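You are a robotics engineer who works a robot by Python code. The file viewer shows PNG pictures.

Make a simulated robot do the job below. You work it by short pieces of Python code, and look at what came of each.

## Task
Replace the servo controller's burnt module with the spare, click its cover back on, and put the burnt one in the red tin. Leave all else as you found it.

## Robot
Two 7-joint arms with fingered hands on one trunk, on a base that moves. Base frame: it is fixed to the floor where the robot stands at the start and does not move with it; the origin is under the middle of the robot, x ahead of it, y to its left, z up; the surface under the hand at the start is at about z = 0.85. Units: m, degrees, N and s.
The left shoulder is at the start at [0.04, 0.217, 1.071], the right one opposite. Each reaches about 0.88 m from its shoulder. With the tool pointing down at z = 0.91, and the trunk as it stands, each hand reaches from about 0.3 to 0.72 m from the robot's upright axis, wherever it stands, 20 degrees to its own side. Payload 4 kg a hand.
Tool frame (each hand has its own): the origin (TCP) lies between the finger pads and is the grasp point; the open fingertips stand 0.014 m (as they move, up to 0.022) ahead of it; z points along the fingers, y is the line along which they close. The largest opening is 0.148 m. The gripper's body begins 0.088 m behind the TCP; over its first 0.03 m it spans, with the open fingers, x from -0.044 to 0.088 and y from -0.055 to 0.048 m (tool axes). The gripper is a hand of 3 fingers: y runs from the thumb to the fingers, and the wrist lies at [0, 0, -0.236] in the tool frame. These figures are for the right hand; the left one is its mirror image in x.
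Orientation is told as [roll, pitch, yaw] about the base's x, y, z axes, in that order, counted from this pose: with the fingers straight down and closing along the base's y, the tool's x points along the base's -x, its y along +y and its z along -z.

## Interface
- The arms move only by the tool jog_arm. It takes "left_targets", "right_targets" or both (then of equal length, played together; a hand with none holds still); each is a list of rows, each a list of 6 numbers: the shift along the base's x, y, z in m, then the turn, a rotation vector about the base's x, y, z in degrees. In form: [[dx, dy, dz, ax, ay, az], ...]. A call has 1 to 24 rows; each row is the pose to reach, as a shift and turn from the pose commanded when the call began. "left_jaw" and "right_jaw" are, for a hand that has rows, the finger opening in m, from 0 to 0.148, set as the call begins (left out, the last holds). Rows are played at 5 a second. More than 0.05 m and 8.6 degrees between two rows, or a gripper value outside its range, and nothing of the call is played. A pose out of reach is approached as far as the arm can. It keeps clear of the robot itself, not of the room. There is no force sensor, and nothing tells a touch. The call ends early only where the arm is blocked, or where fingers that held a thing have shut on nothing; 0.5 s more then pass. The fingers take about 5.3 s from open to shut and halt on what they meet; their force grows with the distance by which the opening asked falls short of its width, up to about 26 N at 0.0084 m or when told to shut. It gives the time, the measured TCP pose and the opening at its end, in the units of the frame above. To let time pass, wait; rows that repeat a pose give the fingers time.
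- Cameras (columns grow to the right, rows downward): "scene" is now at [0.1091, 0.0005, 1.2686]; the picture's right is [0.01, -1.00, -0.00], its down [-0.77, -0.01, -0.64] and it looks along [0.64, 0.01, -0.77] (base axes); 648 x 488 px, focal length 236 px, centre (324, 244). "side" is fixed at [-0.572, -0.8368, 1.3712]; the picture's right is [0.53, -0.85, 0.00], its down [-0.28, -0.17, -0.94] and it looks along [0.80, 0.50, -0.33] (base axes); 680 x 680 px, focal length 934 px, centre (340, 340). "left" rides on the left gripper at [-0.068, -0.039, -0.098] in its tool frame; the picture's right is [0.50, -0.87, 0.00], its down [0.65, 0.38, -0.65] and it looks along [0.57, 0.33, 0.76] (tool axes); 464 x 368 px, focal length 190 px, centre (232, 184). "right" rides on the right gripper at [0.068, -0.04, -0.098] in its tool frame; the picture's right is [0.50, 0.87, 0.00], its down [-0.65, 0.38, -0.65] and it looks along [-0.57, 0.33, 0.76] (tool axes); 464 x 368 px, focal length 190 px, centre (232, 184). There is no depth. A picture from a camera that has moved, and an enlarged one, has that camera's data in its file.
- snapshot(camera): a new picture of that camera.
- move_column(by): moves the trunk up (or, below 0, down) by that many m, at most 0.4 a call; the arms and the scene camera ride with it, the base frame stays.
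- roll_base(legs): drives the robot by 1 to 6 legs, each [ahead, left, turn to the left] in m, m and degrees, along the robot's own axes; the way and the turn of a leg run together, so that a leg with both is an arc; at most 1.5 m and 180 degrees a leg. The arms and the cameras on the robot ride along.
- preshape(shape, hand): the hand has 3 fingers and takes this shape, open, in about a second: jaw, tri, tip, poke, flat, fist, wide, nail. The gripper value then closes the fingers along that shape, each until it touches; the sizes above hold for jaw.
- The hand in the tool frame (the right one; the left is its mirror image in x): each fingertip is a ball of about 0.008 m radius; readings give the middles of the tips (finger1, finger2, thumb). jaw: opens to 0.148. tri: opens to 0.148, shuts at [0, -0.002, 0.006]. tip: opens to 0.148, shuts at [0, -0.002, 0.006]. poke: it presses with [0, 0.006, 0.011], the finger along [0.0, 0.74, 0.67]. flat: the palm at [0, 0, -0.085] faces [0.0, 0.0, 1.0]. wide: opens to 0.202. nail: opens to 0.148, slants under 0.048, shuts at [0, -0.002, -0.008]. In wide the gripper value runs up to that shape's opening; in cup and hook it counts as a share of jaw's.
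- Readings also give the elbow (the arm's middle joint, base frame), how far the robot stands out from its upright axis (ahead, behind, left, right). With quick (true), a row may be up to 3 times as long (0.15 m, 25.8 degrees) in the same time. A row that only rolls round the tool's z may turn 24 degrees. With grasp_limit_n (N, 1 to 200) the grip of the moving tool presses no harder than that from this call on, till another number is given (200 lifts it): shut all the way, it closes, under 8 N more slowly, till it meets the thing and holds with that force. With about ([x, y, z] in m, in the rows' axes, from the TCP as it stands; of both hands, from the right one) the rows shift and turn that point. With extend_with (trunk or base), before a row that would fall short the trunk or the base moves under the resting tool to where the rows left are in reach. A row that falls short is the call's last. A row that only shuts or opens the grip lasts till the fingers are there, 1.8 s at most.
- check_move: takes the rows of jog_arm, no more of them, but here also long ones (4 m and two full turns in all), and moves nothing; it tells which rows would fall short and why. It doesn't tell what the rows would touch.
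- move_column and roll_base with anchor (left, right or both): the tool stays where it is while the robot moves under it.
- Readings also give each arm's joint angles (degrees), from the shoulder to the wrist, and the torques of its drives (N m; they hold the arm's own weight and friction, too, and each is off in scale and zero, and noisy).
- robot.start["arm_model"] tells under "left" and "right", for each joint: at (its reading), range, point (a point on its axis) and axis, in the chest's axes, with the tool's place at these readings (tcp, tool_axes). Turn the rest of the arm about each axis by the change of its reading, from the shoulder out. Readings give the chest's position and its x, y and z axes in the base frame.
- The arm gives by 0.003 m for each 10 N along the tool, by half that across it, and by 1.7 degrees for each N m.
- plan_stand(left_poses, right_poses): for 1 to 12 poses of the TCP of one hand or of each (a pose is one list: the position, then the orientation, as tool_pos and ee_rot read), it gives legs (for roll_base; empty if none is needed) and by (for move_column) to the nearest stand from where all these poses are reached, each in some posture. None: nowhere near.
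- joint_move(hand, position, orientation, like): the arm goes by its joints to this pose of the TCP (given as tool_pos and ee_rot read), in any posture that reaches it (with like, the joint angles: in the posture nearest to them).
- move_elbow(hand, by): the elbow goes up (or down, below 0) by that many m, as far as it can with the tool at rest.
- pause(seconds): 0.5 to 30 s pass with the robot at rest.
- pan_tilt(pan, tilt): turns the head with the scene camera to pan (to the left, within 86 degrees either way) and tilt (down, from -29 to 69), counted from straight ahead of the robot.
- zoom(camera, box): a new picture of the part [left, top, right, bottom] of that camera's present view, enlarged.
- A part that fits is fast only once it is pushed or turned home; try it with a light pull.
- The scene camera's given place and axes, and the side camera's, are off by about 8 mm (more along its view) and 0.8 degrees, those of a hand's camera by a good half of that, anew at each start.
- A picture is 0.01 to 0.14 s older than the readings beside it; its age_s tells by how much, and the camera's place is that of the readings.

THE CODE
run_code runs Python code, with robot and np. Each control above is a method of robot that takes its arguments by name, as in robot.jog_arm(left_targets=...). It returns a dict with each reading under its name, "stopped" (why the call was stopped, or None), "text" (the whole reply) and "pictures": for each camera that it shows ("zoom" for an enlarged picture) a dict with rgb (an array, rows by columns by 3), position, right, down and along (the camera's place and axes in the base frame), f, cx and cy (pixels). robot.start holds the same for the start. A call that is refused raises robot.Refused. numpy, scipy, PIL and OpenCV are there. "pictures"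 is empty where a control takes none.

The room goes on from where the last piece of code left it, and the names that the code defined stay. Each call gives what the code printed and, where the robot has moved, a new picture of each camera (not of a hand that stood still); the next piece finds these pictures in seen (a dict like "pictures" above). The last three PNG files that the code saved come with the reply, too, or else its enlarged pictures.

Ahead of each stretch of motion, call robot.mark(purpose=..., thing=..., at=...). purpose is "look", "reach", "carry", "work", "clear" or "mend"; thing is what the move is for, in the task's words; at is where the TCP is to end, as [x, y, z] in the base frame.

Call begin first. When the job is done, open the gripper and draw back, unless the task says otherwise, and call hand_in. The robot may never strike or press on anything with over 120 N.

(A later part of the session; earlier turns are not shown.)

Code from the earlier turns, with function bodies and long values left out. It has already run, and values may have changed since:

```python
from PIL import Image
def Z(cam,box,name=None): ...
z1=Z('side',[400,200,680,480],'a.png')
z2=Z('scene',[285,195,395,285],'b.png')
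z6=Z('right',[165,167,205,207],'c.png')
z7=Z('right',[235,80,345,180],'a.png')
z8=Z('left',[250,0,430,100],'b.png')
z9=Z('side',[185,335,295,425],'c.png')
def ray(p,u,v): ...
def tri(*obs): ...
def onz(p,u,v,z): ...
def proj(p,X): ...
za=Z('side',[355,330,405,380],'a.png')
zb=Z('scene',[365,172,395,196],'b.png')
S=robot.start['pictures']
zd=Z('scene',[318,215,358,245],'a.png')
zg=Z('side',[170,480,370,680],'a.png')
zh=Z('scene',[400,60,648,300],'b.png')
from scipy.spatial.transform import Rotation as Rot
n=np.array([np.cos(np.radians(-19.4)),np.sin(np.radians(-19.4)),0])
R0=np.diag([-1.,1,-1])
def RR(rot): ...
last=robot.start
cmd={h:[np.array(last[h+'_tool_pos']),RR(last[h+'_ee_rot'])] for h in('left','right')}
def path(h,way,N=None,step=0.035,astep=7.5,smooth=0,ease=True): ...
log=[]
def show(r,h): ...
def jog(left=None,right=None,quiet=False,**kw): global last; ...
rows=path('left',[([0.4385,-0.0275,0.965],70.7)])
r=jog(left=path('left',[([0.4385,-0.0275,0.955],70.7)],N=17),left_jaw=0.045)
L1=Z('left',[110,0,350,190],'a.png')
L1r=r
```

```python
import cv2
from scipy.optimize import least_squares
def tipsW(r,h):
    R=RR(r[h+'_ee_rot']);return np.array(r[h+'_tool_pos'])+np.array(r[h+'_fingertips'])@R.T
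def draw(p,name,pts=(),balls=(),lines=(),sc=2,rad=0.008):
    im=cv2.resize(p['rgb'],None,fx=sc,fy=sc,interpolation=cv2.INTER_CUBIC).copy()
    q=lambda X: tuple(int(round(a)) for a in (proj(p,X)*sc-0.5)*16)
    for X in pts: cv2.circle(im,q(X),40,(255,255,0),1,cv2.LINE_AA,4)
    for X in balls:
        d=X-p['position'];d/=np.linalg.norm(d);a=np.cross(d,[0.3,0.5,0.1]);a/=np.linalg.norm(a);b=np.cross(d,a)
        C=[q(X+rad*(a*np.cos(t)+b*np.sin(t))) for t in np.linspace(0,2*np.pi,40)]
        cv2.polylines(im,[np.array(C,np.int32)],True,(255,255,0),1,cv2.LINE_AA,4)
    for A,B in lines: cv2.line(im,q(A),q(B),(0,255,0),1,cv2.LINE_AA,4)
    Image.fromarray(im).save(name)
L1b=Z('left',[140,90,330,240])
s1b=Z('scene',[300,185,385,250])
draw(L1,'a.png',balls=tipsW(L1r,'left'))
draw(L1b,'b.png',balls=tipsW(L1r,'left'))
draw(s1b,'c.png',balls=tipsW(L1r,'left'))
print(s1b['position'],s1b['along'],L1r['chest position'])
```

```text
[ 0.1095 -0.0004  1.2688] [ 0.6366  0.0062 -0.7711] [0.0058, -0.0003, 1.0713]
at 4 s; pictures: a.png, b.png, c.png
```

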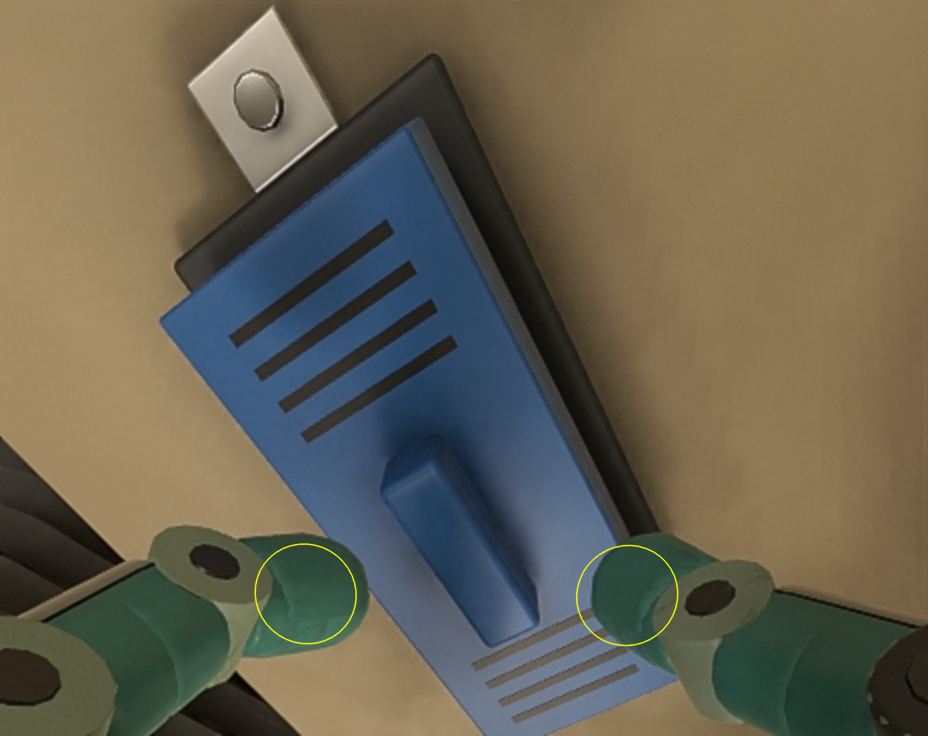

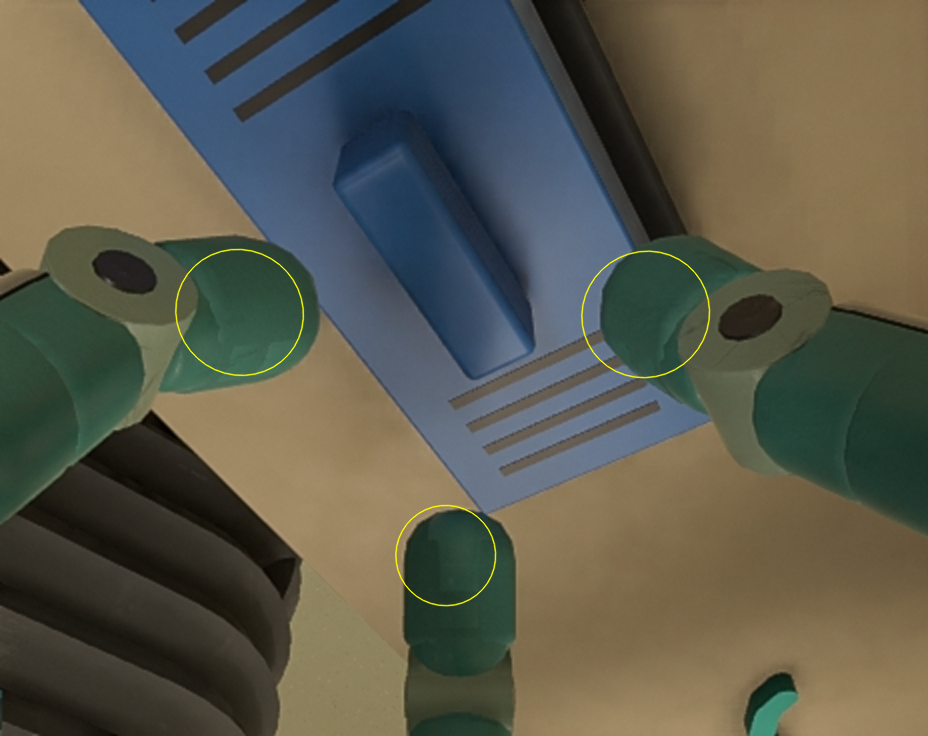

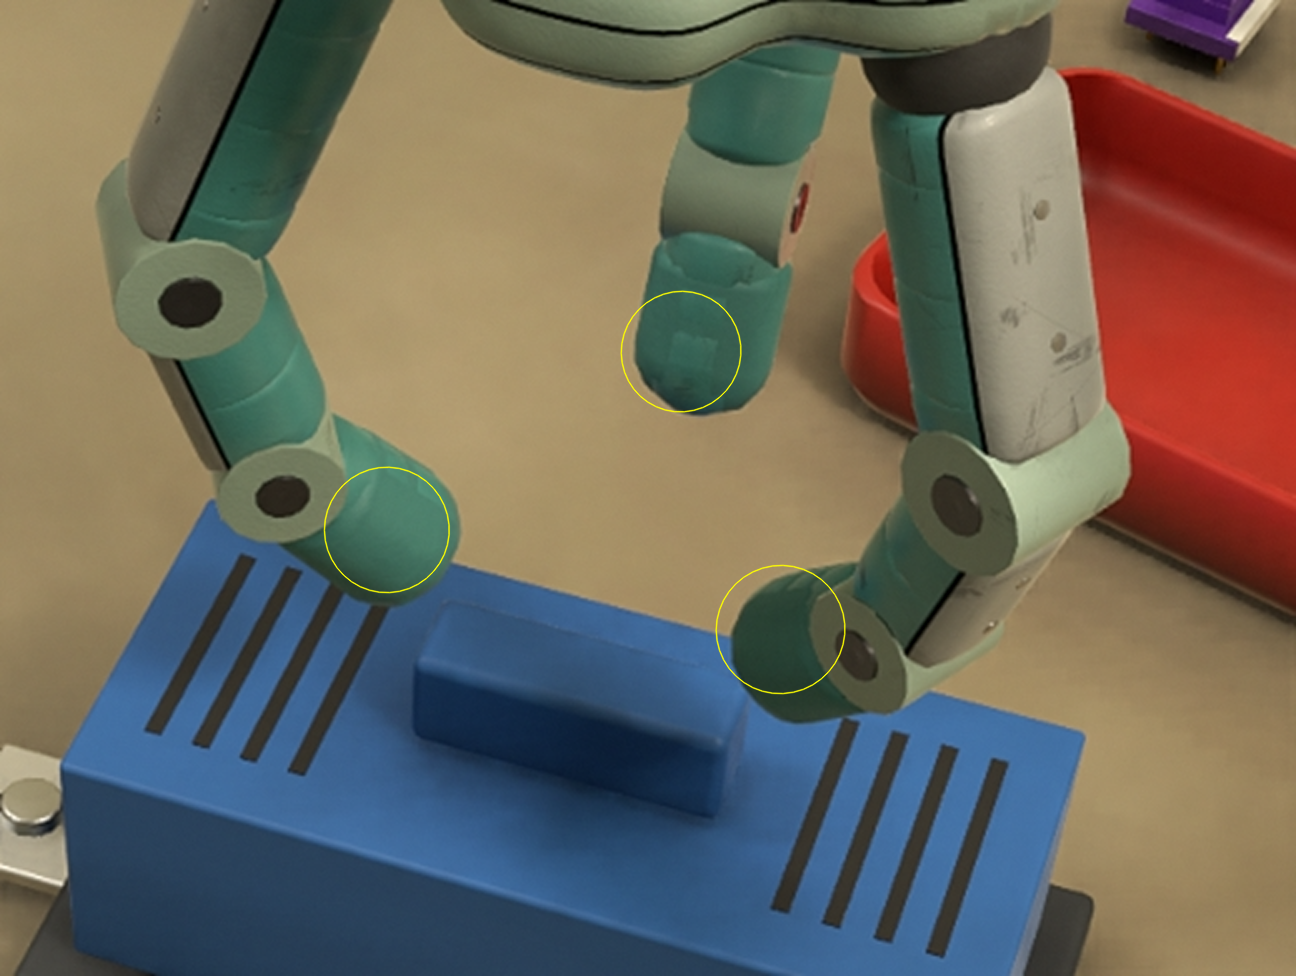

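```python
par={};prior={};OBS=[]
def P_(name,val,sig=None):
    if name not in par:
        par[name]=np.atleast_1d(np.array(val,float))
        if sig is not None: prior[name]=(par[name].copy(),np.ones_like(par[name])*np.array(sig))
for c,a,b in [('scene',.006,.6),('side',.006,.6),('left',.003,.35),('right',.003,.35)]: P_('cam_'+c,np.zeros(6),[a]*3+[b]*3)
def corr(p,cam,pid=None,q=None):
    q=q or par
    e=q['cam_'+cam]
    if pid is not None: e=e+q['n_'+pid]
    A=np.array([p['right'],p['down'],p['along']]).T
    B=A@Rot.from_rotvec(e[3:],degrees=True).as_matrix()
    o=dict(p);o.update(position=p['position']+A@e[:3],right=B[:,0],down=B[:,1],along=B[:,2]);return o
def add(p,cam,pid,items,sc=1,sig=1.0):
    P_('n_'+pid,np.zeros(6),[.0004]*3+[.1]*3 if cam in('left','right') else [.0004]*3+[.04]*3)
    OBS.append((p,cam,pid,[i[0] for i in items],np.array([i[1] for i in items],float)/sc+0.5/sc,sig))
def solve(verbose=True):
    names=list(par);sz=[len(par[k]) for k in names];ix=np.r_[0,np.cumsum(sz)]
    un=lambda x:{k:x[ix[i]:ix[i+1]] for i,k in enumerate(names)}
    def parts(q): return [((proj(corr(p,cam,pid,q),np.array([f(q) for f in fs]))-uv)/sig) for p,cam,pid,fs,uv,sig in OBS]
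    def res(x):
        q=un(x);return np.concatenate([a.ravel() for a in parts(q)]+[(q[k]-m)/s for k,(m,s) in prior.items()])
    s=least_squares(res,np.concatenate([par[k] for k in names]),x_scale='jac',loss='soft_l1',f_scale=2,max_nfev=25)
    par.update(un(s.x))
    global sd
    sd=un(np.sqrt(np.diag(np.linalg.pinv(s.jac.T@s.jac))))
    if verbose:
        print([(o[2],round(float(np.sqrt((a**2).mean())),1),round(float(abs(a).max()),1)) for o,a in zip(OBS,parts(par))])
def rep(*ks):
    for k in ks: print(k,par[k],'+-',sd[k])
P_('cov',[0.4385,-0.0275,0.898,-19.3]);P_('covd',[0.028,0.065]);P_('slot',[0.035,0.007,0.017,0.0002],[1,1,1,.0002])
def C(q,a,b,z=0):  # a: to the back, b: to the left
    c=q['cov'];t=np.radians(c[3]);return np.array([c[0]+a*np.cos(t)-b*np.sin(t),c[1]+a*np.sin(t)+b*np.cos(t),c[2]+z])
cor=lambda a,b:(lambda q:C(q,a*q['covd'][0],b*q['covd'][1]))
slot=lambda a,b,k:(lambda q:C(q,a*q['slot'][2],b*(q['slot'][0]+k*q['slot'][1]),q['slot'][3]))
def SL(a,b,ks,uv): return [(slot(a,b,k),x) for k,x in zip(ks,uv)]
def pt(name,init):
    P_(name,init);return lambda q:q[name]
P_('tab',[0.011,0.094,-0.047]);P_('scr',[0.084,-0.044])
tab=lambda a,b:(lambda q:C(q,a*q['tab'][0],b*q['tab'][1],q['tab'][2]))
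scr=lambda b:(lambda q:C(q,0,b*q['scr'][0],q['scr'][1]))
O=[3,2,1,0];I=[0,1,2,3]
add(L1,'left','L1',[(cor(-1,1),(160,320)),(cor(1,1),(415,118)),(scr(1),(258,99)),(tab(-1,1),(188,85)),(tab(1,1),(273,7))]+SL(-1,1,O,[(232,342),(257,376),(281,408),(304,439)])+SL(1,1,O,[(391,226),(413,267),(435,305),(455,341)]),2,0.7)
add(L1b,'left','L1',[(cor(-1,-1),(484,514))]+SL(-1,-1,I,[(451,405),(469,428),(485,450),(502,472)])+SL(1,-1,[3],[(658,405)]),2,0.7)
add(s1b,'scene','S1',[(cor(-1,1),(61,764)),(cor(1,-1),(1085,735)),(scr(1),(30,800))]+SL(1,1,O,[(248,557),(293,570)])+SL(-1,1,O,[(153,732),(201,745),(248,759),(297,773)])+SL(-1,-1,I,[(780,910),(831,925),(883,939),(935,954)])+SL(1,-1,I,[(850,720),(900,734),(950,747),(1000,760)]),2)
add(z7,'right','R0',[(cor(-1,1),(366,286)),(cor(-1,-1),(238,87)),(cor(1,-1),(127,172)),(cor(1,1),(266,343)),(scr(-1),(139,62)),(tab(-1,-1),(148,26)),(tab(1,-1),(108,60))]+SL(1,-1,O,[(158,173),(167,184),(176,195),(184,206)])+SL(-1,-1,O,[(229,120),(238,132),(246,145),(254,157)])+SL(1,1,I,[(255,298),(262,307),(268,315),(275,324)])+SL(-1,1,I,[(321,259),(327,268),(334,277),(340,287)]))
add(z8,'left','L0',[(cor(-1,1),(110,148)),(cor(-1,-1),(405,81)),(scr(1),(52,82))]+SL(1,1,O,[(134,16),(150,11),(168,7),(185,2)])+SL(-1,1,O,[(130,120),(146,116),(162,112),(178,109)])+SL(-1,-1,I,[(337,71),(354,67),(372,63),(390,59)]))
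add(z9,'side','D0',[(cor(-1,-1),(344,306)),(cor(1,-1),(543,252)),(scr(-1),(497,486)),(tab(-1,-1),(479,523)),(tab(1,-1),(565,499))]+SL(-1,-1,I,[(304,257),(321,265),(338,274),(355,282)])+SL(1,-1,I,[(435,224),(452,232),(469,240),(486,249)]),1,1.5)
add(z2,'scene','S0',[(cor(-1,1),(128,222)),(cor(-1,-1),(461,317)),(cor(1,-1),(497,209)),(cor(1,1),(181,126)),(scr(1),(115,234)),(scr(-1),(510,348)),(tab(-1,-1),(528,382)),(tab(1,-1),(539,338)),(tab(-1,1),(85,252)),(tab(1,1),(107,215))])
# spare: frame a: away from the stripe, b: to the left of that; origin on the heat sink's top
P_('sp',[0.66,-0.152,0.876,57.5]);P_('hs',[0.0073,0.0077])
def F(c,a,b,z=0):
    t=np.radians(c[3]);return np.array([c[0]+a*np.cos(t)-b*np.sin(t),c[1]+a*np.sin(t)+b*np.cos(t),c[2]+z])
hs=lambda m,a,b:(lambda q:F(q[m],a*q['hs'][0],b*q['hs'][1]))
add(zb,'scene','S0',[(hs('sp',1,1),(279,192)),(hs('sp',-1,1),(358,220)),(hs('sp',-1,-1),(395,175)),(hs('sp',1,-1),(317,147))],1,2)
add(za,'side','D0',[(hs('sp',1,1),(273,212)),(hs('sp',-1,1),(334,251)),(hs('sp',1,-1),(387,193))],1,2)
add(z6,'right','R0',[(hs('sp',1,1),(270,222)),(hs('sp',-1,1),(236,183)),(hs('sp',-1,-1),(185,206)),(hs('sp',1,-1),(221,244))],1,1.5)
# knuckle discs: alike on the three fingers
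def knuck(r,h,name,i,side):
    P_(name+'d',[0.042,-0.003,0.009]);P_(name+'m',[0.053,-0.03,0.01])
    R=RR(r[h+'_ee_rot']);o=np.array(r[h+'_tool_pos']);ang=np.radians([30,150,270][i])
    e=np.array([np.cos(ang),np.sin(ang),0]);t=np.array([-e[1],e[0],0])
    return [(lambda q,k=k:o+R@(q[k][0]*e+side*q[k][2]*t+[0,0,q[k][1]])) for k in(name+'d',name+'m')]
def KN(p,r,h,name,uvd,uvm):
    best=min(((np.linalg.norm(proj(p,knuck(r,h,name,i,s)[0](par))-np.array(uvd)/2),i,s) for i in range(3) for s in(1,-1)))
    f=knuck(r,h,name,best[1],best[2]);print(best)
    return [(f[0],uvd)]+([(f[1],uvm)] if uvm else [])
add(s1b,'scene','S1',KN(s1b,L1r,'left','k45',(283,496),(190,302))+KN(s1b,L1r,'left','k45',(856,656),(956,505)),2,1.5)
add(L1,'left','L1',KN(L1,L1r,'left','k45',(214,561),(27,677))+KN(L1,L1r,'left','k45',(710,597),None),2,1.2)
solve();rep('cov','covd','slot','tab','sp','hs','k45d','k45m','cam_scene','cam_left','cam_right','cam_side')
```

```text
(np.float64(23.79426703687202), 1, -1)
(np.float64(28.69527363089596), 0, 1)
(np.float64(14.827823731107136), 1, 1)
(np.float64(22.1604509264565), 2, 1)
[('L1', 1.9, 6.5), ('L1', 0.4, 0.8), ('S1', 0.4, 1.7), ('R0', 0.6, 1.7), ('L0', 0.5, 1.0), ('D0', 0.5, 1.7), ('S0', 0.7, 1.7), ('S0', 0.2, 0.3), ('D0', 0.4, 0.7), ('R0', 0.4, 0.7), ('S1', 0.6, 1.3), ('L1', 2.7, 4.5)]
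cov [  0.4402  -0.0265   0.8979 -18.6666] +- [0.0003 0.0003 0.0024 0.1714]
covd [0.0279 0.0649] +- [0.0001 0.0002]
slot [0.0341 0.0071 0.0181 0.0004] +- [0.0001 0.     0.0001 0.0001]
tab [ 0.0115  0.0942 -0.048 ] +- [0.0001 0.0003 0.0003]
sp [ 0.6698 -0.1502  0.8733 58.7375] +- [0.0015 0.0008 0.0026 0.751 ]
hs [0.0074 0.0078] +- [0.0001 0.0001]
k45d [ 0.0431 -0.0004  0.0019] +- [0.0004 0.0023 0.0004]
k45m [ 0.0544 -0.0343  0.0032] +- [0.0004 0.0024 0.0008]
cam_scene [-0.0007  0.0022  0.0098  0.1766  0.2268 -1.1651] +- [0.0014 0.0019 0.0022 0.1541 0.1628 0.1498]
cam_left [ 0.0012 -0.0007  0.0012  0.2287 -0.4656 -0.27  ] +- [0.0007 0.0015 0.0017 0.1465 0.1721 0.1589]
cam_right [-0.0024  0.0024 -0.0031 -0.2601  0.2369 -0.2453] +- [0.0012 0.0019 0.0018 0.2224 0.1857 0.1963]
cam_side [-0.0002  0.0033 -0.0032  0.2359  0.1075 -0.709 ] +- [0.0046 0.0048 0.0048 0.2039 0.1945 0.2121]
at 4 s; pictures: none, as the robot has not moved
```

```python
def KN(p,r,h,name,uvd,uvm,sc=2):
    R=RR(r[h+'_ee_rot']);T=tipsW(r,h);c=[]
    for i in range(3):
        ang=np.radians([30,150,270][i]);t=R@np.array([-np.sin(ang),np.cos(ang),0])
        s=np.sign(t@(p['position']-np.array(r[h+'_tool_pos'])))
        c.append((np.linalg.norm(proj(p,knuck(r,h,name,i,s)[0](par))-np.array(uvd)/sc),i,s))
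    best=min(c);f=knuck(r,h,name,best[1],best[2]);print(best)
    return [(f[0],uvd)]+([(f[1],uvm)] if uvm else [])
OBS.pop();par['k45d'][2]=0.009;par['k45m'][2]=0.01
add(L1,'left','L1',KN(L1,L1r,'left','k45',(214,561),(27,677))+KN(L1,L1r,'left','k45',(710,597),None),2,1.2)
Lf=robot.snapshot(camera='left')['pictures']['left']
add(Lf,'left','L1',KN(Lf,L1r,'left','k45',(165,145),(114,174),1)+KN(Lf,L1r,'left','k45',(293,154),(360,176),1),1,1.0)
solve();rep('cov','covd','slot','tab','sp','hs','k45d','k45m','cam_scene','cam_left','cam_right','cam_side')
draw(corr(L1b,'left','L1'),'a.png',balls=tipsW(L1r,'left'))
draw(corr(s1b,'scene','S1'),'b.png',balls=tipsW(L1r,'left'),pts=[C(par,a*.007,b*.0225,z) for a in(1,-1) for b in (1,-1) for z in (0,.016)])
```

```text
(np.float64(18.21970771353208), 1, np.float64(1.0))
(np.float64(33.09706408380055), 2, np.float64(-1.0))
(np.float64(9.535401848836752), 1, np.float64(1.0))
(np.float64(16.593326784595494), 2, np.float64(-1.0))
[('L1', 1.8, 6.5), ('L1', 0.4, 0.7), ('S1', 0.4, 1.7), ('R0', 0.6, 1.7), ('L0', 0.5, 1.1), ('D0', 0.5, 1.7), ('S0', 0.6, 1.7), ('S0', 0.2, 0.3), ('D0', 0.4, 0.7), ('R0', 0.4, 0.8), ('S1', 0.7, 1.3), ('L1', 4.3, 7.8), ('L1', 6.0, 15.6)]
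cov [  0.4401  -0.0261   0.8981 -18.5624] +- [0.0003 0.0004 0.0024 0.1551]
covd [0.0279 0.065 ] +- [0.0001 0.0002]
slot [0.0341 0.0071 0.0181 0.0004] +- [0.0001 0.     0.0001 0.0001]
tab [ 0.0114  0.0942 -0.048 ] +- [0.0001 0.0003 0.0003]
sp [ 0.6701 -0.1494  0.8732 58.8036] +- [0.0015 0.0009 0.0026 0.7486]
hs [0.0074 0.0078] +- [0.0001 0.0001]
k45d [ 0.0432 -0.0006  0.0017] +- [0.0004 0.0026 0.0012]
k45m [ 0.0551 -0.036   0.0048] +- [0.0004 0.0024 0.001 ]
cam_scene [-0.0003  0.0019  0.0094  0.1435  0.1339 -1.234 ] +- [0.0013 0.0019 0.0022 0.1537 0.1589 0.1391]
cam_left [ 0.0002 -0.0009  0.001   0.1345 -0.2781 -0.2787] +- [0.0006 0.0015 0.0017 0.1433 0.1655 0.1433]
cam_right [-0.0025  0.0025 -0.003  -0.2958  0.3194 -0.2901] +- [0.0013 0.0019 0.0018 0.2242 0.1861 0.1891]
cam_side [ 0.0009  0.003  -0.0023  0.2295  0.0482 -0.7135] +- [0.0046 0.0048 0.0047 0.2027 0.1938 0.2083]
at 4 s; pictures: a.png, b.png
```

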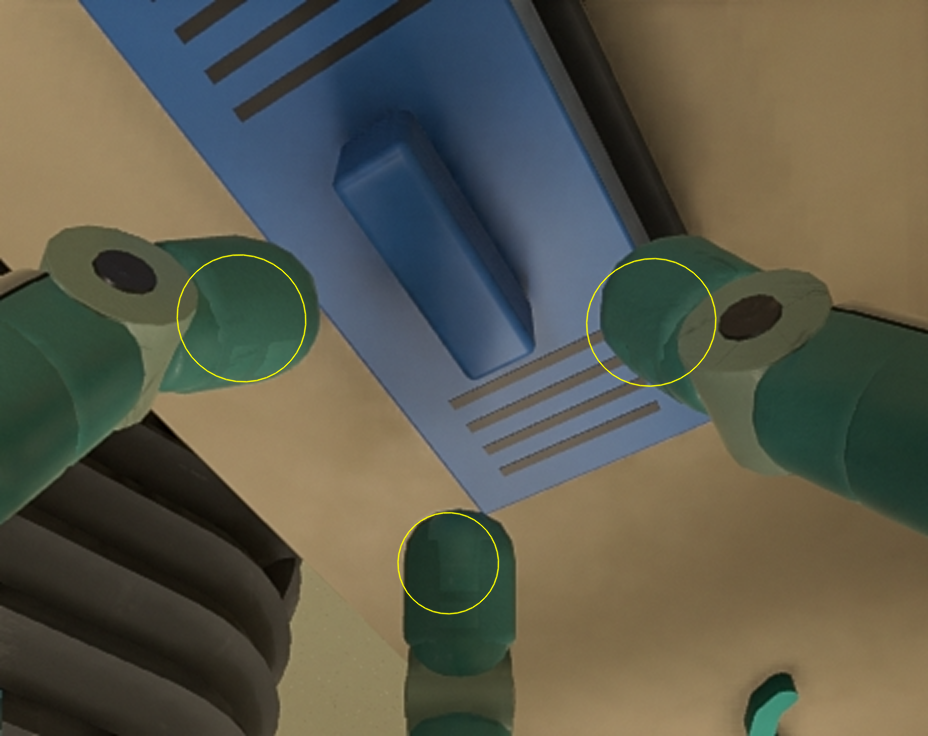

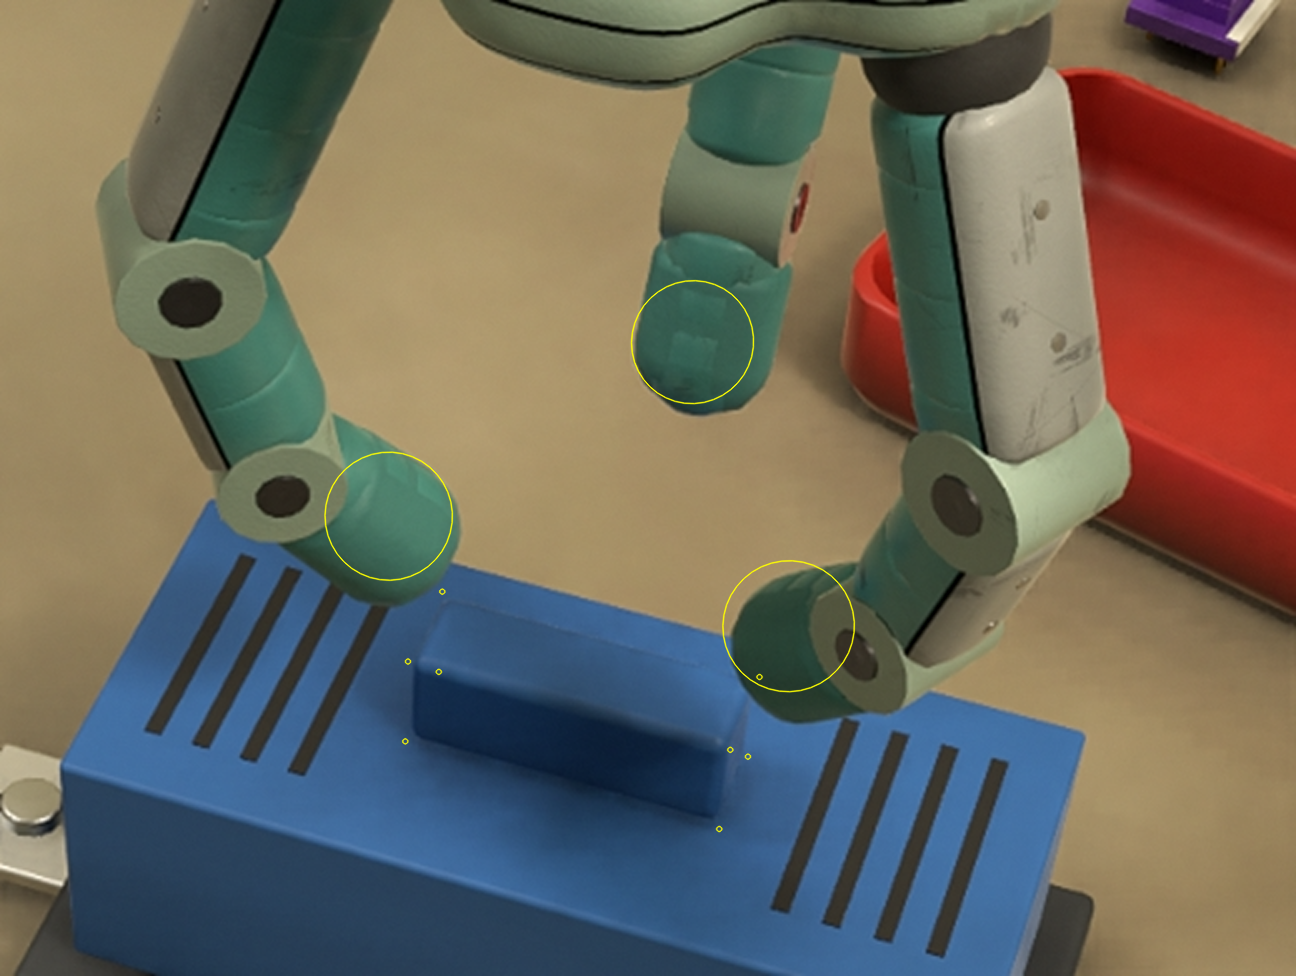

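```python
OBS.pop();OBS.pop()
OBS[0][4][1]=np.array([405.5,126.5])/2
T=tipsW(L1r,'left');K=lambda X:(lambda q:X)
print([proj(L1b,x)*2 for x in T],[proj(s1b,x)*2 for x in T])
add(L1,'left','L1',KN(L1,L1r,'left','k45',(214,561),(27,677)),2,1.5)
add(L1b,'left','L1',[(K(T[0]),(256,312)),(K(T[2]),(665,312)),(K(T[1]),(460,561))],2,1.5)
add(s1b,'scene','S1',[(K(T[0]),(396,538)),(K(T[2]),(702,352)),(K(T[1]),(797,646))],2,2)
par['k45d'][2]=0.009;par['k45m'][2]=0.01
solve();solve();rep('cov','covd','slot','tab','sp','hs','k45d','k45m','cam_scene','cam_left','cam_right','cam_side','n_L1','n_S1','n_L0')
draw(corr(L1b,'left','L1'),'a.png',balls=tipsW(L1r,'left'))
draw(corr(s1b,'scene','S1'),'b.png',balls=tipsW(L1r,'left'),pts=[C(par,a*.006,b*.022,z) for a in(1,-1) for b in (1,-1) for z in (0,.016)])
```

```text
[array([240.5399, 313.0668]), array([445.7587, 555.3013]), array([644.811 , 315.0886])] [array([386.824 , 530.0452]), array([780.4622, 629.6188]), array([681.034 , 351.7528])]
(np.float64(5.428022888451501), 1, np.float64(1.0))
[('L1', 0.5, 1.3), ('L1', 0.3, 0.6), ('S1', 0.4, 1.5), ('R0', 0.6, 1.4), ('L0', 0.5, 1.2), ('D0', 0.5, 1.8), ('S0', 0.6, 1.2), ('S0', 0.2, 0.3), ('D0', 0.4, 0.6), ('R0', 0.5, 0.7), ('S1', 0.4, 0.7), ('L1', 0.4, 0.5), ('L1', 1.3, 2.6), ('S1', 1.0, 1.7)]
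[('L1', 0.5, 1.3), ('L1', 0.3, 0.6), ('S1', 0.4, 1.5), ('R0', 0.6, 1.4), ('L0', 0.5, 1.2), ('D0', 0.5, 1.8), ('S0', 0.6, 1.2), ('S0', 0.2, 0.3), ('D0', 0.4, 0.6), ('R0', 0.5, 0.7), ('S1', 0.4, 0.7), ('L1', 0.4, 0.5), ('L1', 1.3, 2.6), ('S1', 1.0, 1.7)]
cov [  0.4395  -0.0245   0.9013 -18.8768] +- [0.0002 0.0002 0.0005 0.149 ]
covd [0.0276 0.0646] +- [0.0001 0.0002]
slot [0.0339 0.007  0.018  0.0004] +- [0.0001 0.     0.0001 0.0001]
tab [ 0.0114  0.0936 -0.048 ] +- [0.0001 0.0003 0.0003]
sp [ 0.6675 -0.1477  0.8756 58.5033] +- [0.0013 0.0008 0.001  0.7472]
hs [0.0074 0.0078] +- [0.0001 0.0001]
k45d [ 0.0456 -0.009   0.0074] +- [0.0004 0.0011 0.0008]
k45m [ 0.0557 -0.0408  0.0074] +- [0.0003 0.0008 0.0007]
cam_scene [-0.0011 -0.0012  0.0093 -0.0053  0.0583 -0.9498] +- [0.0012 0.0012 0.0015 0.1431 0.1466 0.1317]
cam_left [-0.0011  0.0001 -0.0006  0.0192 -0.4234  0.0313] +- [0.0006 0.0005 0.0007 0.1371 0.1614 0.1398]
cam_right [-0.0005  0.0035 -0.003  -0.3098  0.3312  0.0066] +- [0.0012 0.0015 0.0011 0.2227 0.1839 0.1773]
cam_side [ 0.     -0.0001  0.0016  0.1969 -0.0123 -0.3917] +- [0.0045 0.0046 0.0045 0.191  0.1928 0.1996]
n_L1 [-0.0002  0.0001 -0.0001 -0.0031  0.0042 -0.0121] +- [0.0004 0.0004 0.0004 0.0884 0.0889 0.0859]
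n_S1 [ 0.      0.      0.0001 -0.0039  0.0026 -0.0194] +- [0.0003 0.0003 0.0004 0.0356 0.0354 0.0394]
n_L0 [ 0.0002 -0.0001  0.0001  0.0047 -0.0343  0.0146] +- [0.0004 0.0004 0.0004 0.0889 0.0896 0.0857]
at 4 s; pictures: a.png, b.png
```

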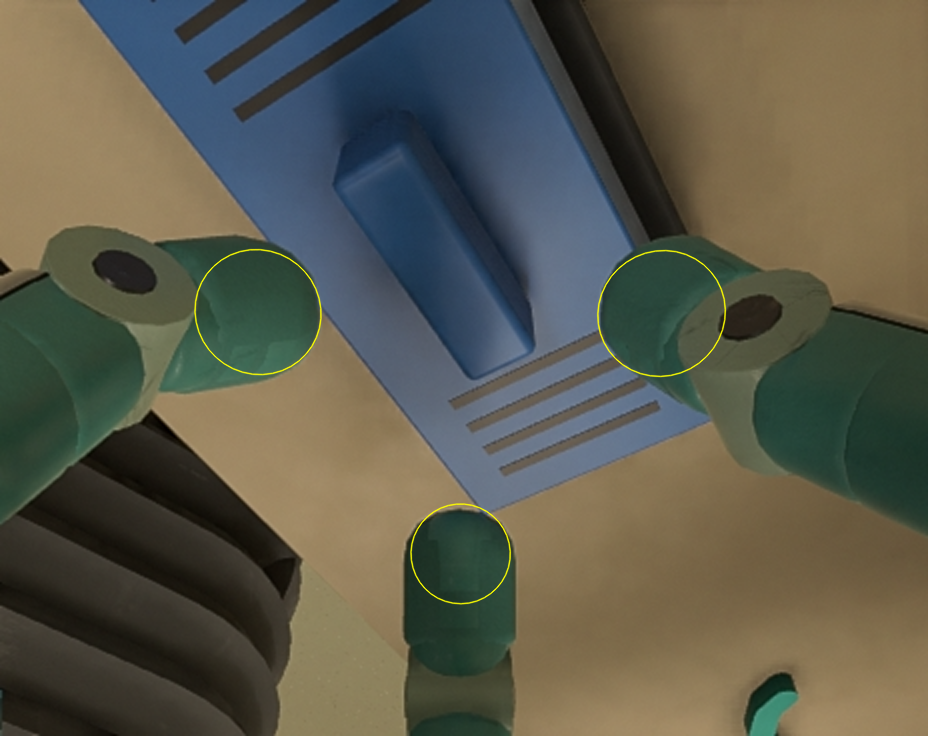

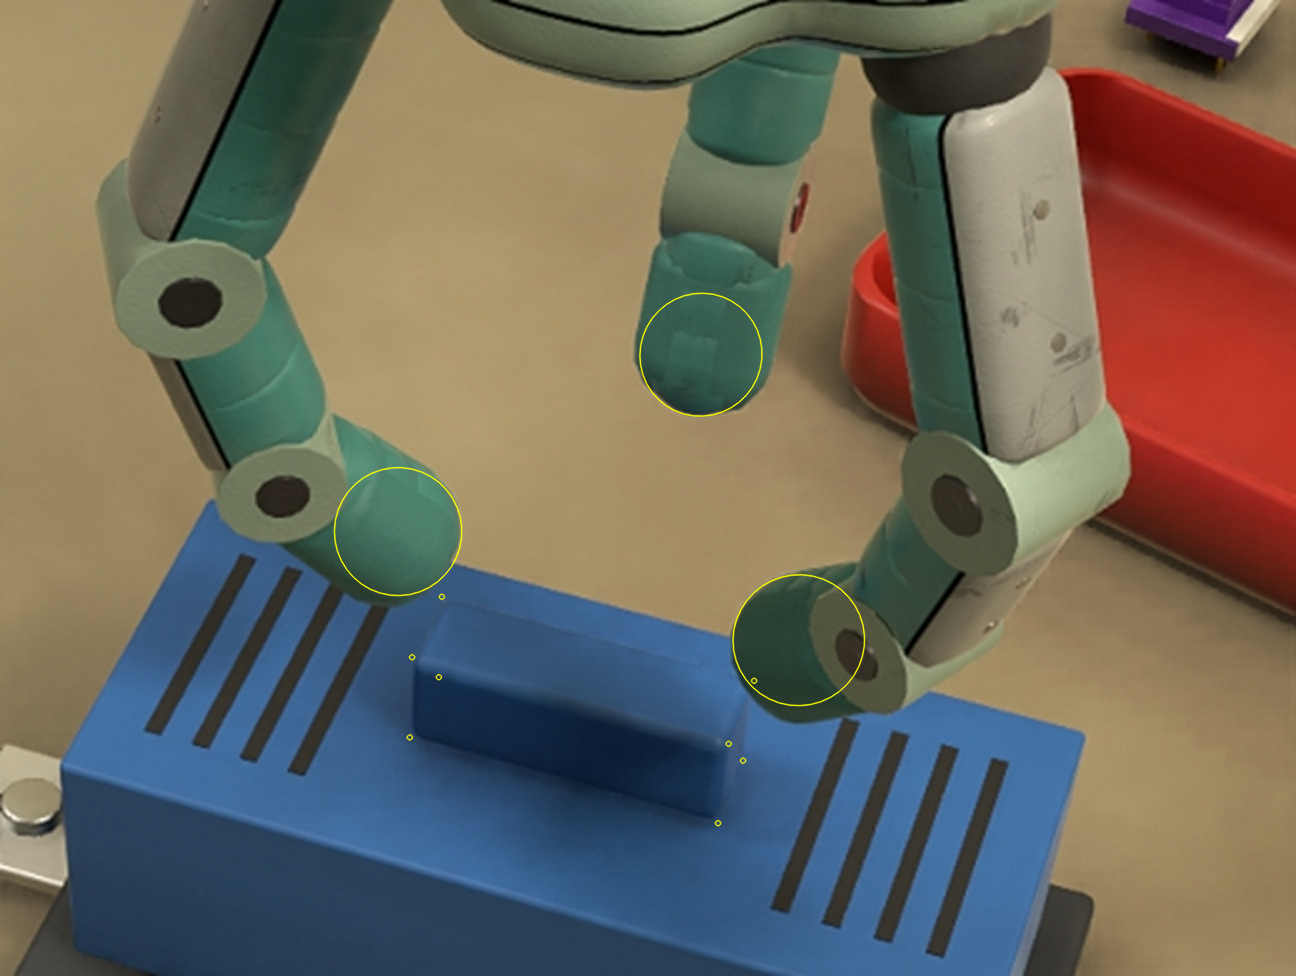

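```python
cov0=par['cov'].copy()
off={'left':np.array(L1r['left_tool_pos'])-cmd['left'][0]}
g=F(cov0,-0.0045,0,0.0163);print(g)
robot.mark(purpose='reach',thing="servo controller's cover",at=g.tolist())
r=jog(left=path('left',[(g-off['left']+[0,0,0.015],71.1),(g-off['left'],71.1)],N=5),left_jaw=0.032)
L2=Z('left',[132,60,332,220]);L2r=r
s2=Z('scene',[295,200,385,275])
H=[C(par,a*.006,b*.022,z) for a in(1,-1) for b in (1,-1) for z in (0,.016)]
draw(corr(L2,'left'),'a.png',balls=tipsW(r,'left'),pts=H+[slot(a,b,k)(par) for a in(1,-1) for b in(1,-1) for k in I])
draw(corr(s2,'scene'),'b.png',balls=tipsW(r,'left'),pts=H)
```

```text
[ 0.4352 -0.023   0.9176]
left t 6.4 stop None pos [0.4348, -0.0209, 0.9209] rot [0.0, 0.2, 71.0] gap 0.0321 
  cmd [ 0.4345 -0.0217  0.9186] tips [[-0.021, 0.0115, 0.0062], [0.0198, 0.0117, 0.0052], [0.0002, -0.023, 0.0062]] 
  q [98.3, 10.9, -84.5, 100.0, -120.1, 117.2, 31.6] tq [16.16, 2.35, 5.63, -1.28, 0.1, 0.13, -0.05] elbow [0.4002, 0.2557, 1.1257]
at 6 s; pictures: scene, left, side, a.png, b.png
```

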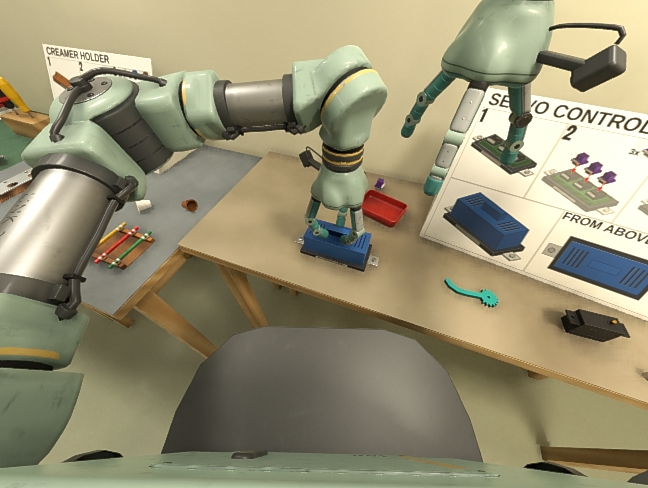

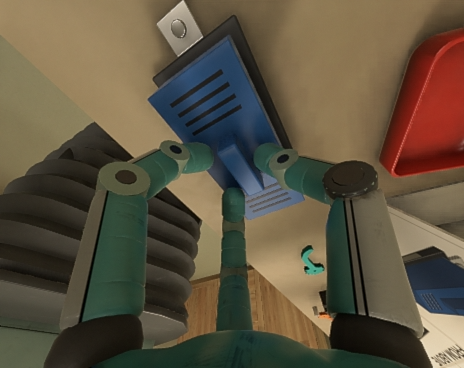

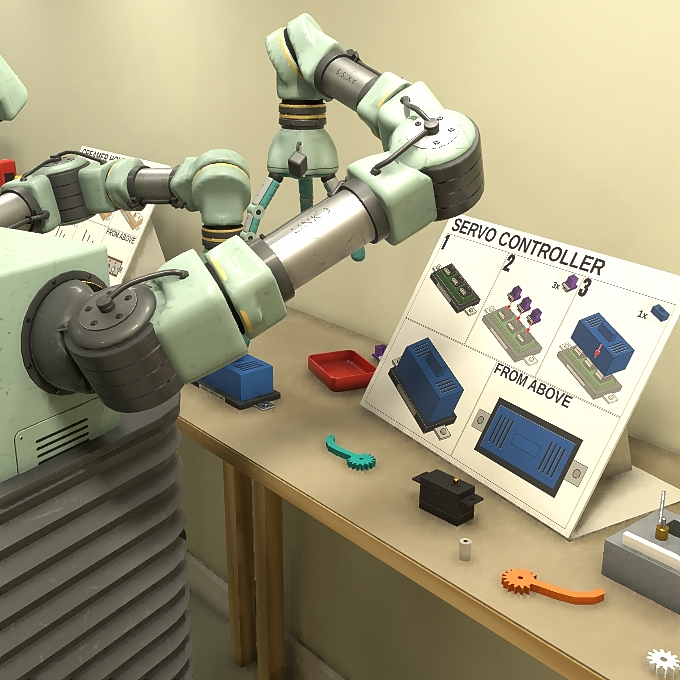

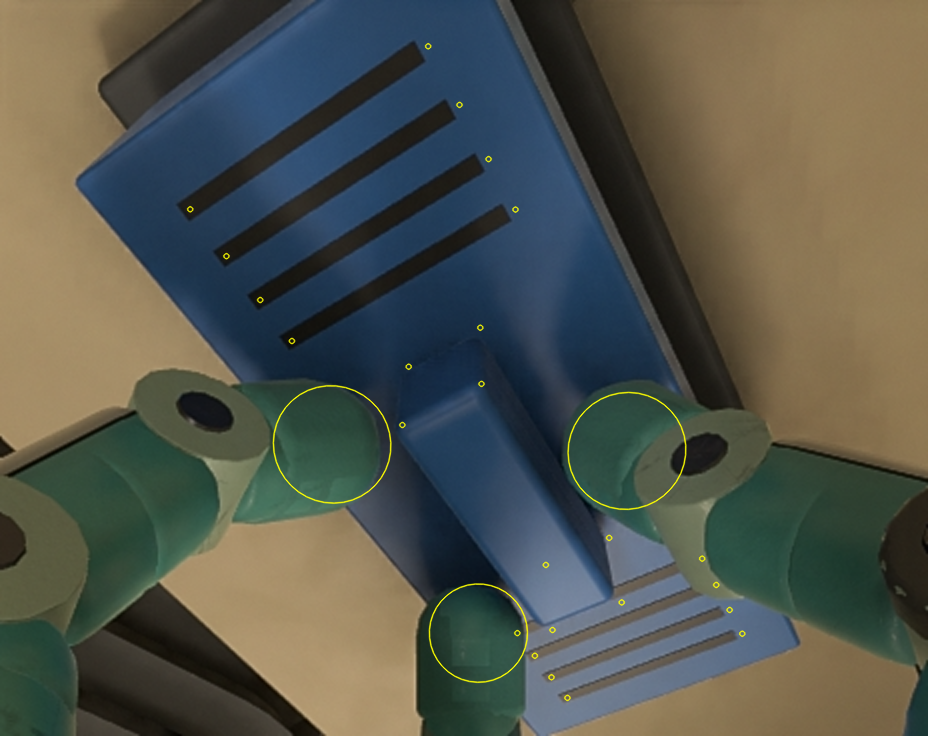

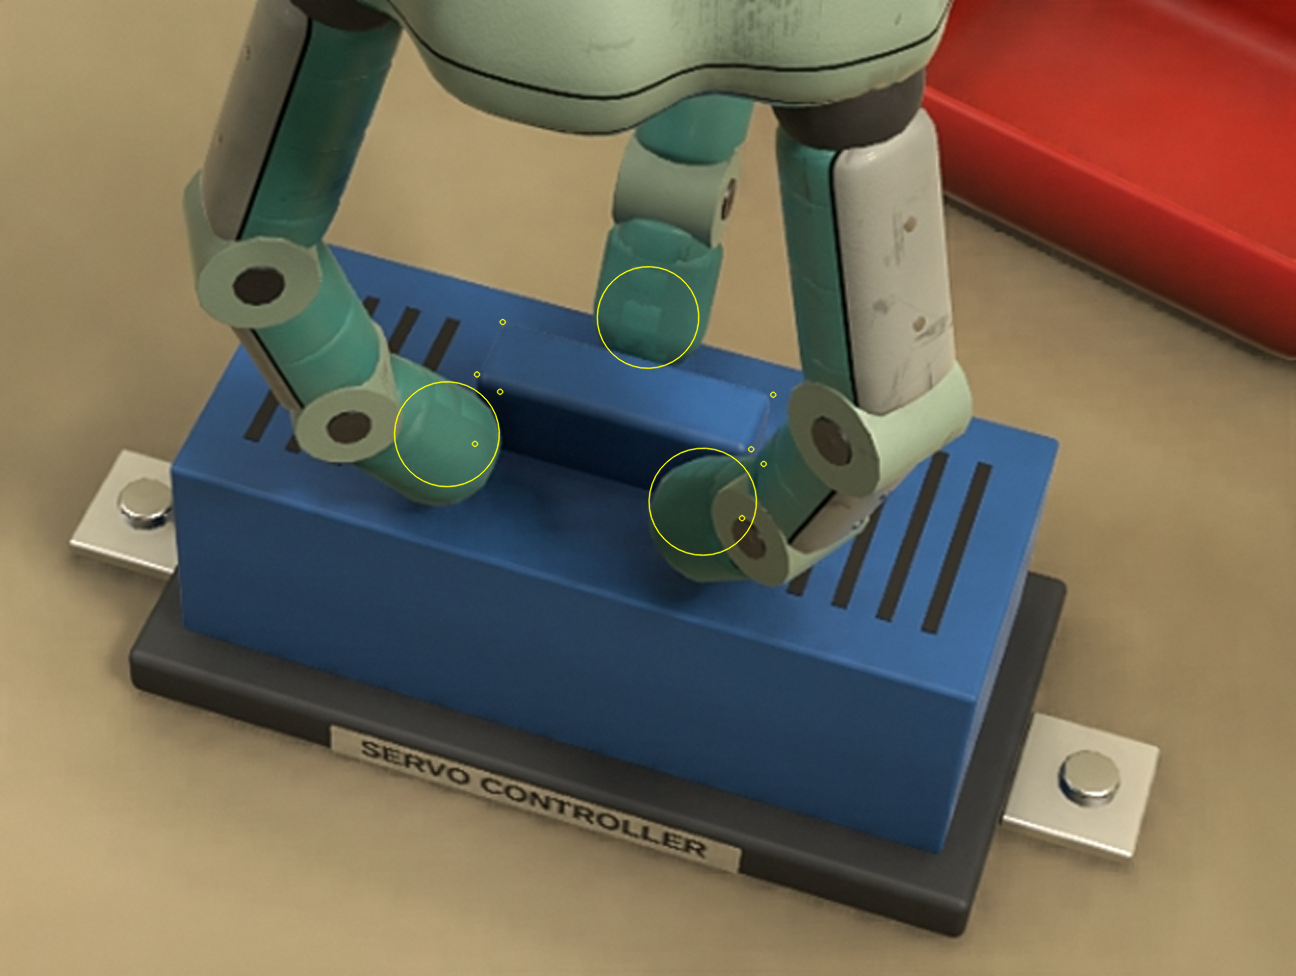

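```python
HP={}
def hp(pid,r,h):
    HP[pid]=(np.array(r[h+'_tool_pos']),RR(r[h+'_ee_rot']));par.pop('n_'+pid,None);P_('n_'+pid,np.zeros(6),[.0007]*3+[.15]*3)
def hand(pid,q=None):
    q=q or par;e=q['n_'+pid];o,R=HP[pid];return o+e[:3],Rot.from_rotvec(e[3:],degrees=True).as_matrix()@R
def corr(p,cam,pid=None,q=None):
    q=q or par
    e=q['cam_'+cam]
    if pid is not None and pid not in HP: e=e+q['n_'+pid]
    A=np.array([p['right'],p['down'],p['along']]).T
    B=A@Rot.from_rotvec(e[3:],degrees=True).as_matrix();pos=p['position']+A@e[:3]
    if pid in HP:
        d=q['n_'+pid];D=Rot.from_rotvec(d[3:],degrees=True).as_matrix();o=HP[pid][0]
        B=D@B;pos=o+d[:3]+D@(pos-o)
    o=dict(p);o.update(position=pos,right=B[:,0],down=B[:,1],along=B[:,2]);return o
def inhand(pid,x):
    def f(q):
        o,R=hand(pid,q);return o+R@(x(q) if callable(x) else np.array(x))
    return f
def tipT(gap,i):
    rr=(gap+0.016)/2-0.0002;a=np.radians([30,150,270][i]);return [rr*np.cos(a),rr*np.sin(a),0.006]
for pid,r_,h in [('L0',robot.start,'left'),('R0',robot.start,'right'),('L1',L1r,'left'),('L2',L2r,'left')]: hp(pid,r_,h)
for p,r_ in [(S['left'],robot.start),(L1,L1r),(L2,L2r)]:
    R=RR(r_['left_ee_rot']);print(R.T@(p['position']-r_['left_tool_pos']),R.T@p['along'])
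del OBS[10:]
add(L1b,'left','L1',[(inhand('L1',tipT(.045,1)),(256,312)),(inhand('L1',tipT(.045,2)),(665,312)),(inhand('L1',tipT(.045,0)),(460,561))],2,1.5)
add(s1b,'scene','S1',[(inhand('L1',tipT(.045,1)),(396,538)),(inhand('L1',tipT(.045,2)),(702,352)),(inhand('L1',tipT(.045,0)),(797,646))],2,2)
add(L2,'left','L2',[(cor(-1,1),(75,182)),(cor(1,-1),(801,646))]+SL(-1,1,O,[(183,212),(219,259),(253,302),(285,343)])+SL(1,1,O,[(420,50),(451,108),(480,162),(507,212)])+SL(-1,-1,[2,3],[(545,680),(561,700)])+SL(1,-1,[2,3],[(722,611),(735,635)]),2,0.8)
add(s2,'scene','S2',[(cor(-1,1),(171,468)),(cor(-1,-1),(976,698)),(cor(1,-1),(1059,439)),(scr(-1),(1090,772)),(scr(1),(143,498)),(tab(-1,-1),(1133,852)),(tab(1,-1),(1160,746)),(tab(-1,1),(70,541)),(tab(1,1),(124,450))],2,1)
add(s2,'scene','S2',[(inhand('L2',tipT(.032,1)),(445,445)),(inhand('L2',tipT(.032,2)),(650,322)),(inhand('L2',tipT(.032,0)),(704,516))],2,2)
solve();rep('cov','sp','cam_scene','cam_left','n_L0','n_L1','n_L2')
def eul(R): return Rot.from_matrix(R@R0).as_euler('xyz',degrees=True)
print(hand('L1')[0],hand('L2')[0],eul(hand('L2')[1]),F(par['cov'],-0.0045,0,0.0163))
```

```text
[-0.0685 -0.0394 -0.0987] [0.5656 0.3273 0.757 ]
[-0.0675 -0.0401 -0.0963] [0.5667 0.3267 0.7565]
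[-0.0673 -0.0385 -0.0953] [0.5659 0.3276 0.7565]
code10:27: RuntimeWarning: invalid value encountered in sqrt
  sd=un(np.sqrt(np.diag(np.linalg.pinv(s.jac.T@s.jac))))
[('L1', 0.5, 1.7), ('L1', 0.3, 0.6), ('S1', 0.4, 1.6), ('R0', 0.6, 1.3), ('L0', 0.5, 1.1), ('D0', 0.5, 1.9), ('S0', 0.6, 1.3), ('S0', 0.2, 0.3), ('D0', 0.4, 0.6), ('R0', 0.5, 0.7), ('L1', 1.3, 2.3), ('S1', 0.8, 1.8), ('L2', 0.4, 0.8), ('S2', 0.5, 1.0), ('S2', 1.5, 1.8)]
cov [  0.4395  -0.024    0.9022 -19.0175] +- [0.0005 0.0005 0.0006 0.177 ]
sp [ 0.6662 -0.1475  0.8767 58.3645] +- [0.0015 0.001  0.0011 0.752 ]
cam_scene [-0.0022 -0.0026  0.0092 -0.0829  0.1371 -0.8064] +- [0.0015 0.0013 0.0015 0.1405 0.1608 0.1513]
cam_left [-0.0011  0.0001 -0.0015 -0.0177 -0.4658  0.0998] +- [0.0005 0.0004 0.0005 0.1431 0.1817 0.1579]
n_L0 [-0.0002  0.     -0.0003  0.094  -0.0153 -0.0787] +- [0.0006 0.0006 0.0006 0.1382 0.1356 0.1084]
n_L1 [-0.0004  0.0003  0.0004 -0.0101  0.0057 -0.0077] +- [0.0005 0.0005 0.0005 0.1234 0.1315 0.103 ]
n_L2 [ 0.0005 -0.0004 -0.0002 -0.049  -0.0676  0.0292] +- [0.0005 0.0005 0.0005 0.1305 0.1484 0.1059]
[ 0.4388 -0.0285  0.9544] [ 0.4353 -0.0213  0.9207] [-0.0798  0.2244 71.0289] [ 0.4352 -0.0225  0.9185]
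at 6 s; pictures: none, as the robot has not moved
```

```python
MNT={}
for h in('left','right'):
    sg=-1 if h=='left' else 1
    al=np.array([-0.566*sg,0.327,0.7567]);rt=np.array([0.5,0.866*sg,0]);al/=np.linalg.norm(al);rt-=al*(al@rt);rt/=np.linalg.norm(rt)
    MNT[h]=(np.array([0.068*sg,-0.0393,-0.098]),np.array([rt,np.cross(al,rt),al]).T)
def hp(pid,r,h,p):
    o=np.array(r[h+'_tool_pos']);R=RR(r[h+'_ee_rot'])
    A=Rot.from_matrix(np.array([p['right'],p['down'],p['along']]).T).as_matrix();R2=A@MNT[h][1].T
    Rm=Rot.from_matrix([R,R2]).mean().as_matrix();o2=p['position']-Rm@MNT[h][0]
    print(pid,'read',o,eul(R),'cam',o2,eul(R2))
    HP[pid]=((o+o2)/2,Rm);par.pop('n_'+pid,None);P_('n_'+pid,np.zeros(6),[.0007]*3+[.12]*3)
def corr(p,cam,pid=None,q=None):
    q=q or par
    e=q['cam_'+cam]
    if pid in HP:
        o,R=hand(pid,q);A=R@MNT[cam][1];pos=o+R@MNT[cam][0]
    else:
        if pid is not None: e=e+q['n_'+pid]
        A=np.array([p['right'],p['down'],p['along']]).T;pos=p['position']
    B=A@Rot.from_rotvec(e[3:],degrees=True).as_matrix()
    o=dict(p);o.update(position=pos+A@e[:3],right=B[:,0],down=B[:,1],along=B[:,2]);return o
def add(p,cam,pid,items,sc=1,sig=1.0):
    P_('n_'+pid,np.zeros(6),[.0008]*3+[.08]*3)
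    OBS.append((p,cam,pid,[i[0] for i in items],np.array([i[1] for i in items],float)/sc+0.5/sc,sig))
for k in('S0','S1','S2','D0'): prior['n_'+k]=(np.zeros(6),np.array([.0008]*3+[.08]*3))
hp('L0',robot.start,'left',S['left']);hp('R0',robot.start,'right',S['right']);hp('L1',L1r,'left',L1);hp('L2',L2r,'left',L2)
par.pop('k45d');par.pop('k45m')
solve();rep('cov','covd','sp','cam_scene','cam_left','n_L0','n_L1','n_L2')
print(hand('L0')[0],hand('L1')[0],hand('L2')[0],eul(hand('L2')[1]),F(par['cov'],-0.0045,0,0.0163))
for p,k in[(z2,'S0'),(s1b,'S1'),(s2,'S2')]: print(p['position'],p['along'],corr(p,'scene',k)['position'])
```

```text
L0 read [0.4326 0.1305 1.0846] [0.  0.  0.2] cam [0.4331 0.1304 1.0853] [-0.0231 -0.0135  0.1452]
R0 read [ 0.4217 -0.1646  1.0941] [0.1 0.2 0. ] cam [ 0.4216 -0.1656  1.0943] [-0.0464  0.0582 -0.0287]
L1 read [ 0.4392 -0.0288  0.954 ] [ 0.2 -0.2 70.6] cam [ 0.4397 -0.0296  0.9523] [ 0.2709 -0.2101 70.7271]
L2 read [ 0.4348 -0.0209  0.9209] [ 0.   0.2 71. ] cam [ 0.4338 -0.0213  0.9183] [ 0.0462  0.1984 70.9917]
[('L1', 0.5, 1.2), ('L1', 0.4, 0.6), ('S1', 0.4, 1.4), ('R0', 0.6, 1.3), ('L0', 0.5, 1.2), ('D0', 0.5, 1.8), ('S0', 0.6, 1.3), ('S0', 0.2, 0.3), ('D0', 0.4, 0.6), ('R0', 0.4, 0.7), ('L1', 0.8, 1.8), ('S1', 0.8, 1.4), ('L2', 0.3, 0.8), ('S2', 0.5, 1.0), ('S2', 0.6, 1.0)]
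cov [  0.4396  -0.0244   0.9009 -18.9369] +- [0.0005 0.0005 0.0006 0.1714]
covd [0.0275 0.0645] +- [0.0001 0.0002]
sp [ 0.6666 -0.1477  0.8753 58.4266] +- [0.0015 0.001  0.0011 0.7514]
cam_scene [-0.0015 -0.0017  0.0107 -0.0758  0.1163 -0.8763] +- [0.0015 0.0013 0.0016 0.1458 0.1625 0.1523]
cam_left [-0.0005 -0.0007  0.0006  0.1007 -0.4043  0.0395] +- [0.0005 0.0004 0.0005 0.135  0.1729 0.1504]
n_L0 [ 0.0002  0.     -0.      0.0319 -0.0386 -0.0715] +- [0.0006 0.0006 0.0006 0.1102 0.1135 0.0937]
n_L1 [-0.0004  0.0002  0.0003 -0.0444  0.0169  0.0278] +- [0.0005 0.0005 0.0005 0.1063 0.1097 0.0879]
n_L2 [-0.     -0.0002 -0.0003  0.0009 -0.0307  0.0058] +- [0.0005 0.0005 0.0005 0.107  0.1178 0.0895]
[0.433  0.1304 1.0849] [ 0.4391 -0.029   0.9534] [ 0.4343 -0.0213  0.9192] [-0.0056  0.1884 71.0016] [ 0.4353 -0.023   0.9172]
[0.1091 0.0005 1.2686] [ 0.6369  0.0056 -0.771 ] [0.1172 0.0021 1.2615]
[ 0.1095 -0.0004  1.2688] [ 0.6366  0.0062 -0.7711] [0.1177 0.0013 1.2616]
[ 0.1094 -0.0003  1.2688] [ 0.6367  0.0062 -0.7711] [0.1176 0.0012 1.2615]
at 6 s; pictures: none, as the robot has not moved
```

```python
d=[0.001,-0.0016,-0.0018,0,0,0]
r=jog(left=[d,d,d],left_jaw=0.0)
L3=Z('left',[132,60,332,220]);L3r=r;hp('L3',r,'left',L3)
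s3=Z('scene',[295,200,385,275])
SLP=lambda q:[slot(a,b,k)(q) for a in(1,-1) for b in(1,-1) for k in I]
draw(corr(L3,'left','L3'),'a.png',pts=SLP(par))
draw(corr(s3,'scene'),'b.png')
```

```text
left t 7.6 stop None pos [0.4338, -0.0222, 0.9191] rot [0.0, 0.2, 71.0] gap 0.0185 
  cmd [ 0.4355 -0.0233  0.9168] tips [[-0.0112, 0.008, 0.0067], [0.0156, 0.0097, 0.0057], [0.0005, -0.0199, 0.0069]] 
  q [98.2, 10.7, -84.6, 99.8, -120.2, 117.1, 31.7] tq [15.64, 1.92, 5.66, -1.7, -0.12, -0.27, -0.1] elbow [0.4026, 0.253, 1.1253]
L3 read [ 0.4338 -0.0222  0.9191] [ 0.   0.2 71. ] cam [ 0.4347 -0.0215  0.9176] [ 0.1575  0.1567 71.0297]
at 8 s; pictures: scene, left, side, a.png, b.png
```

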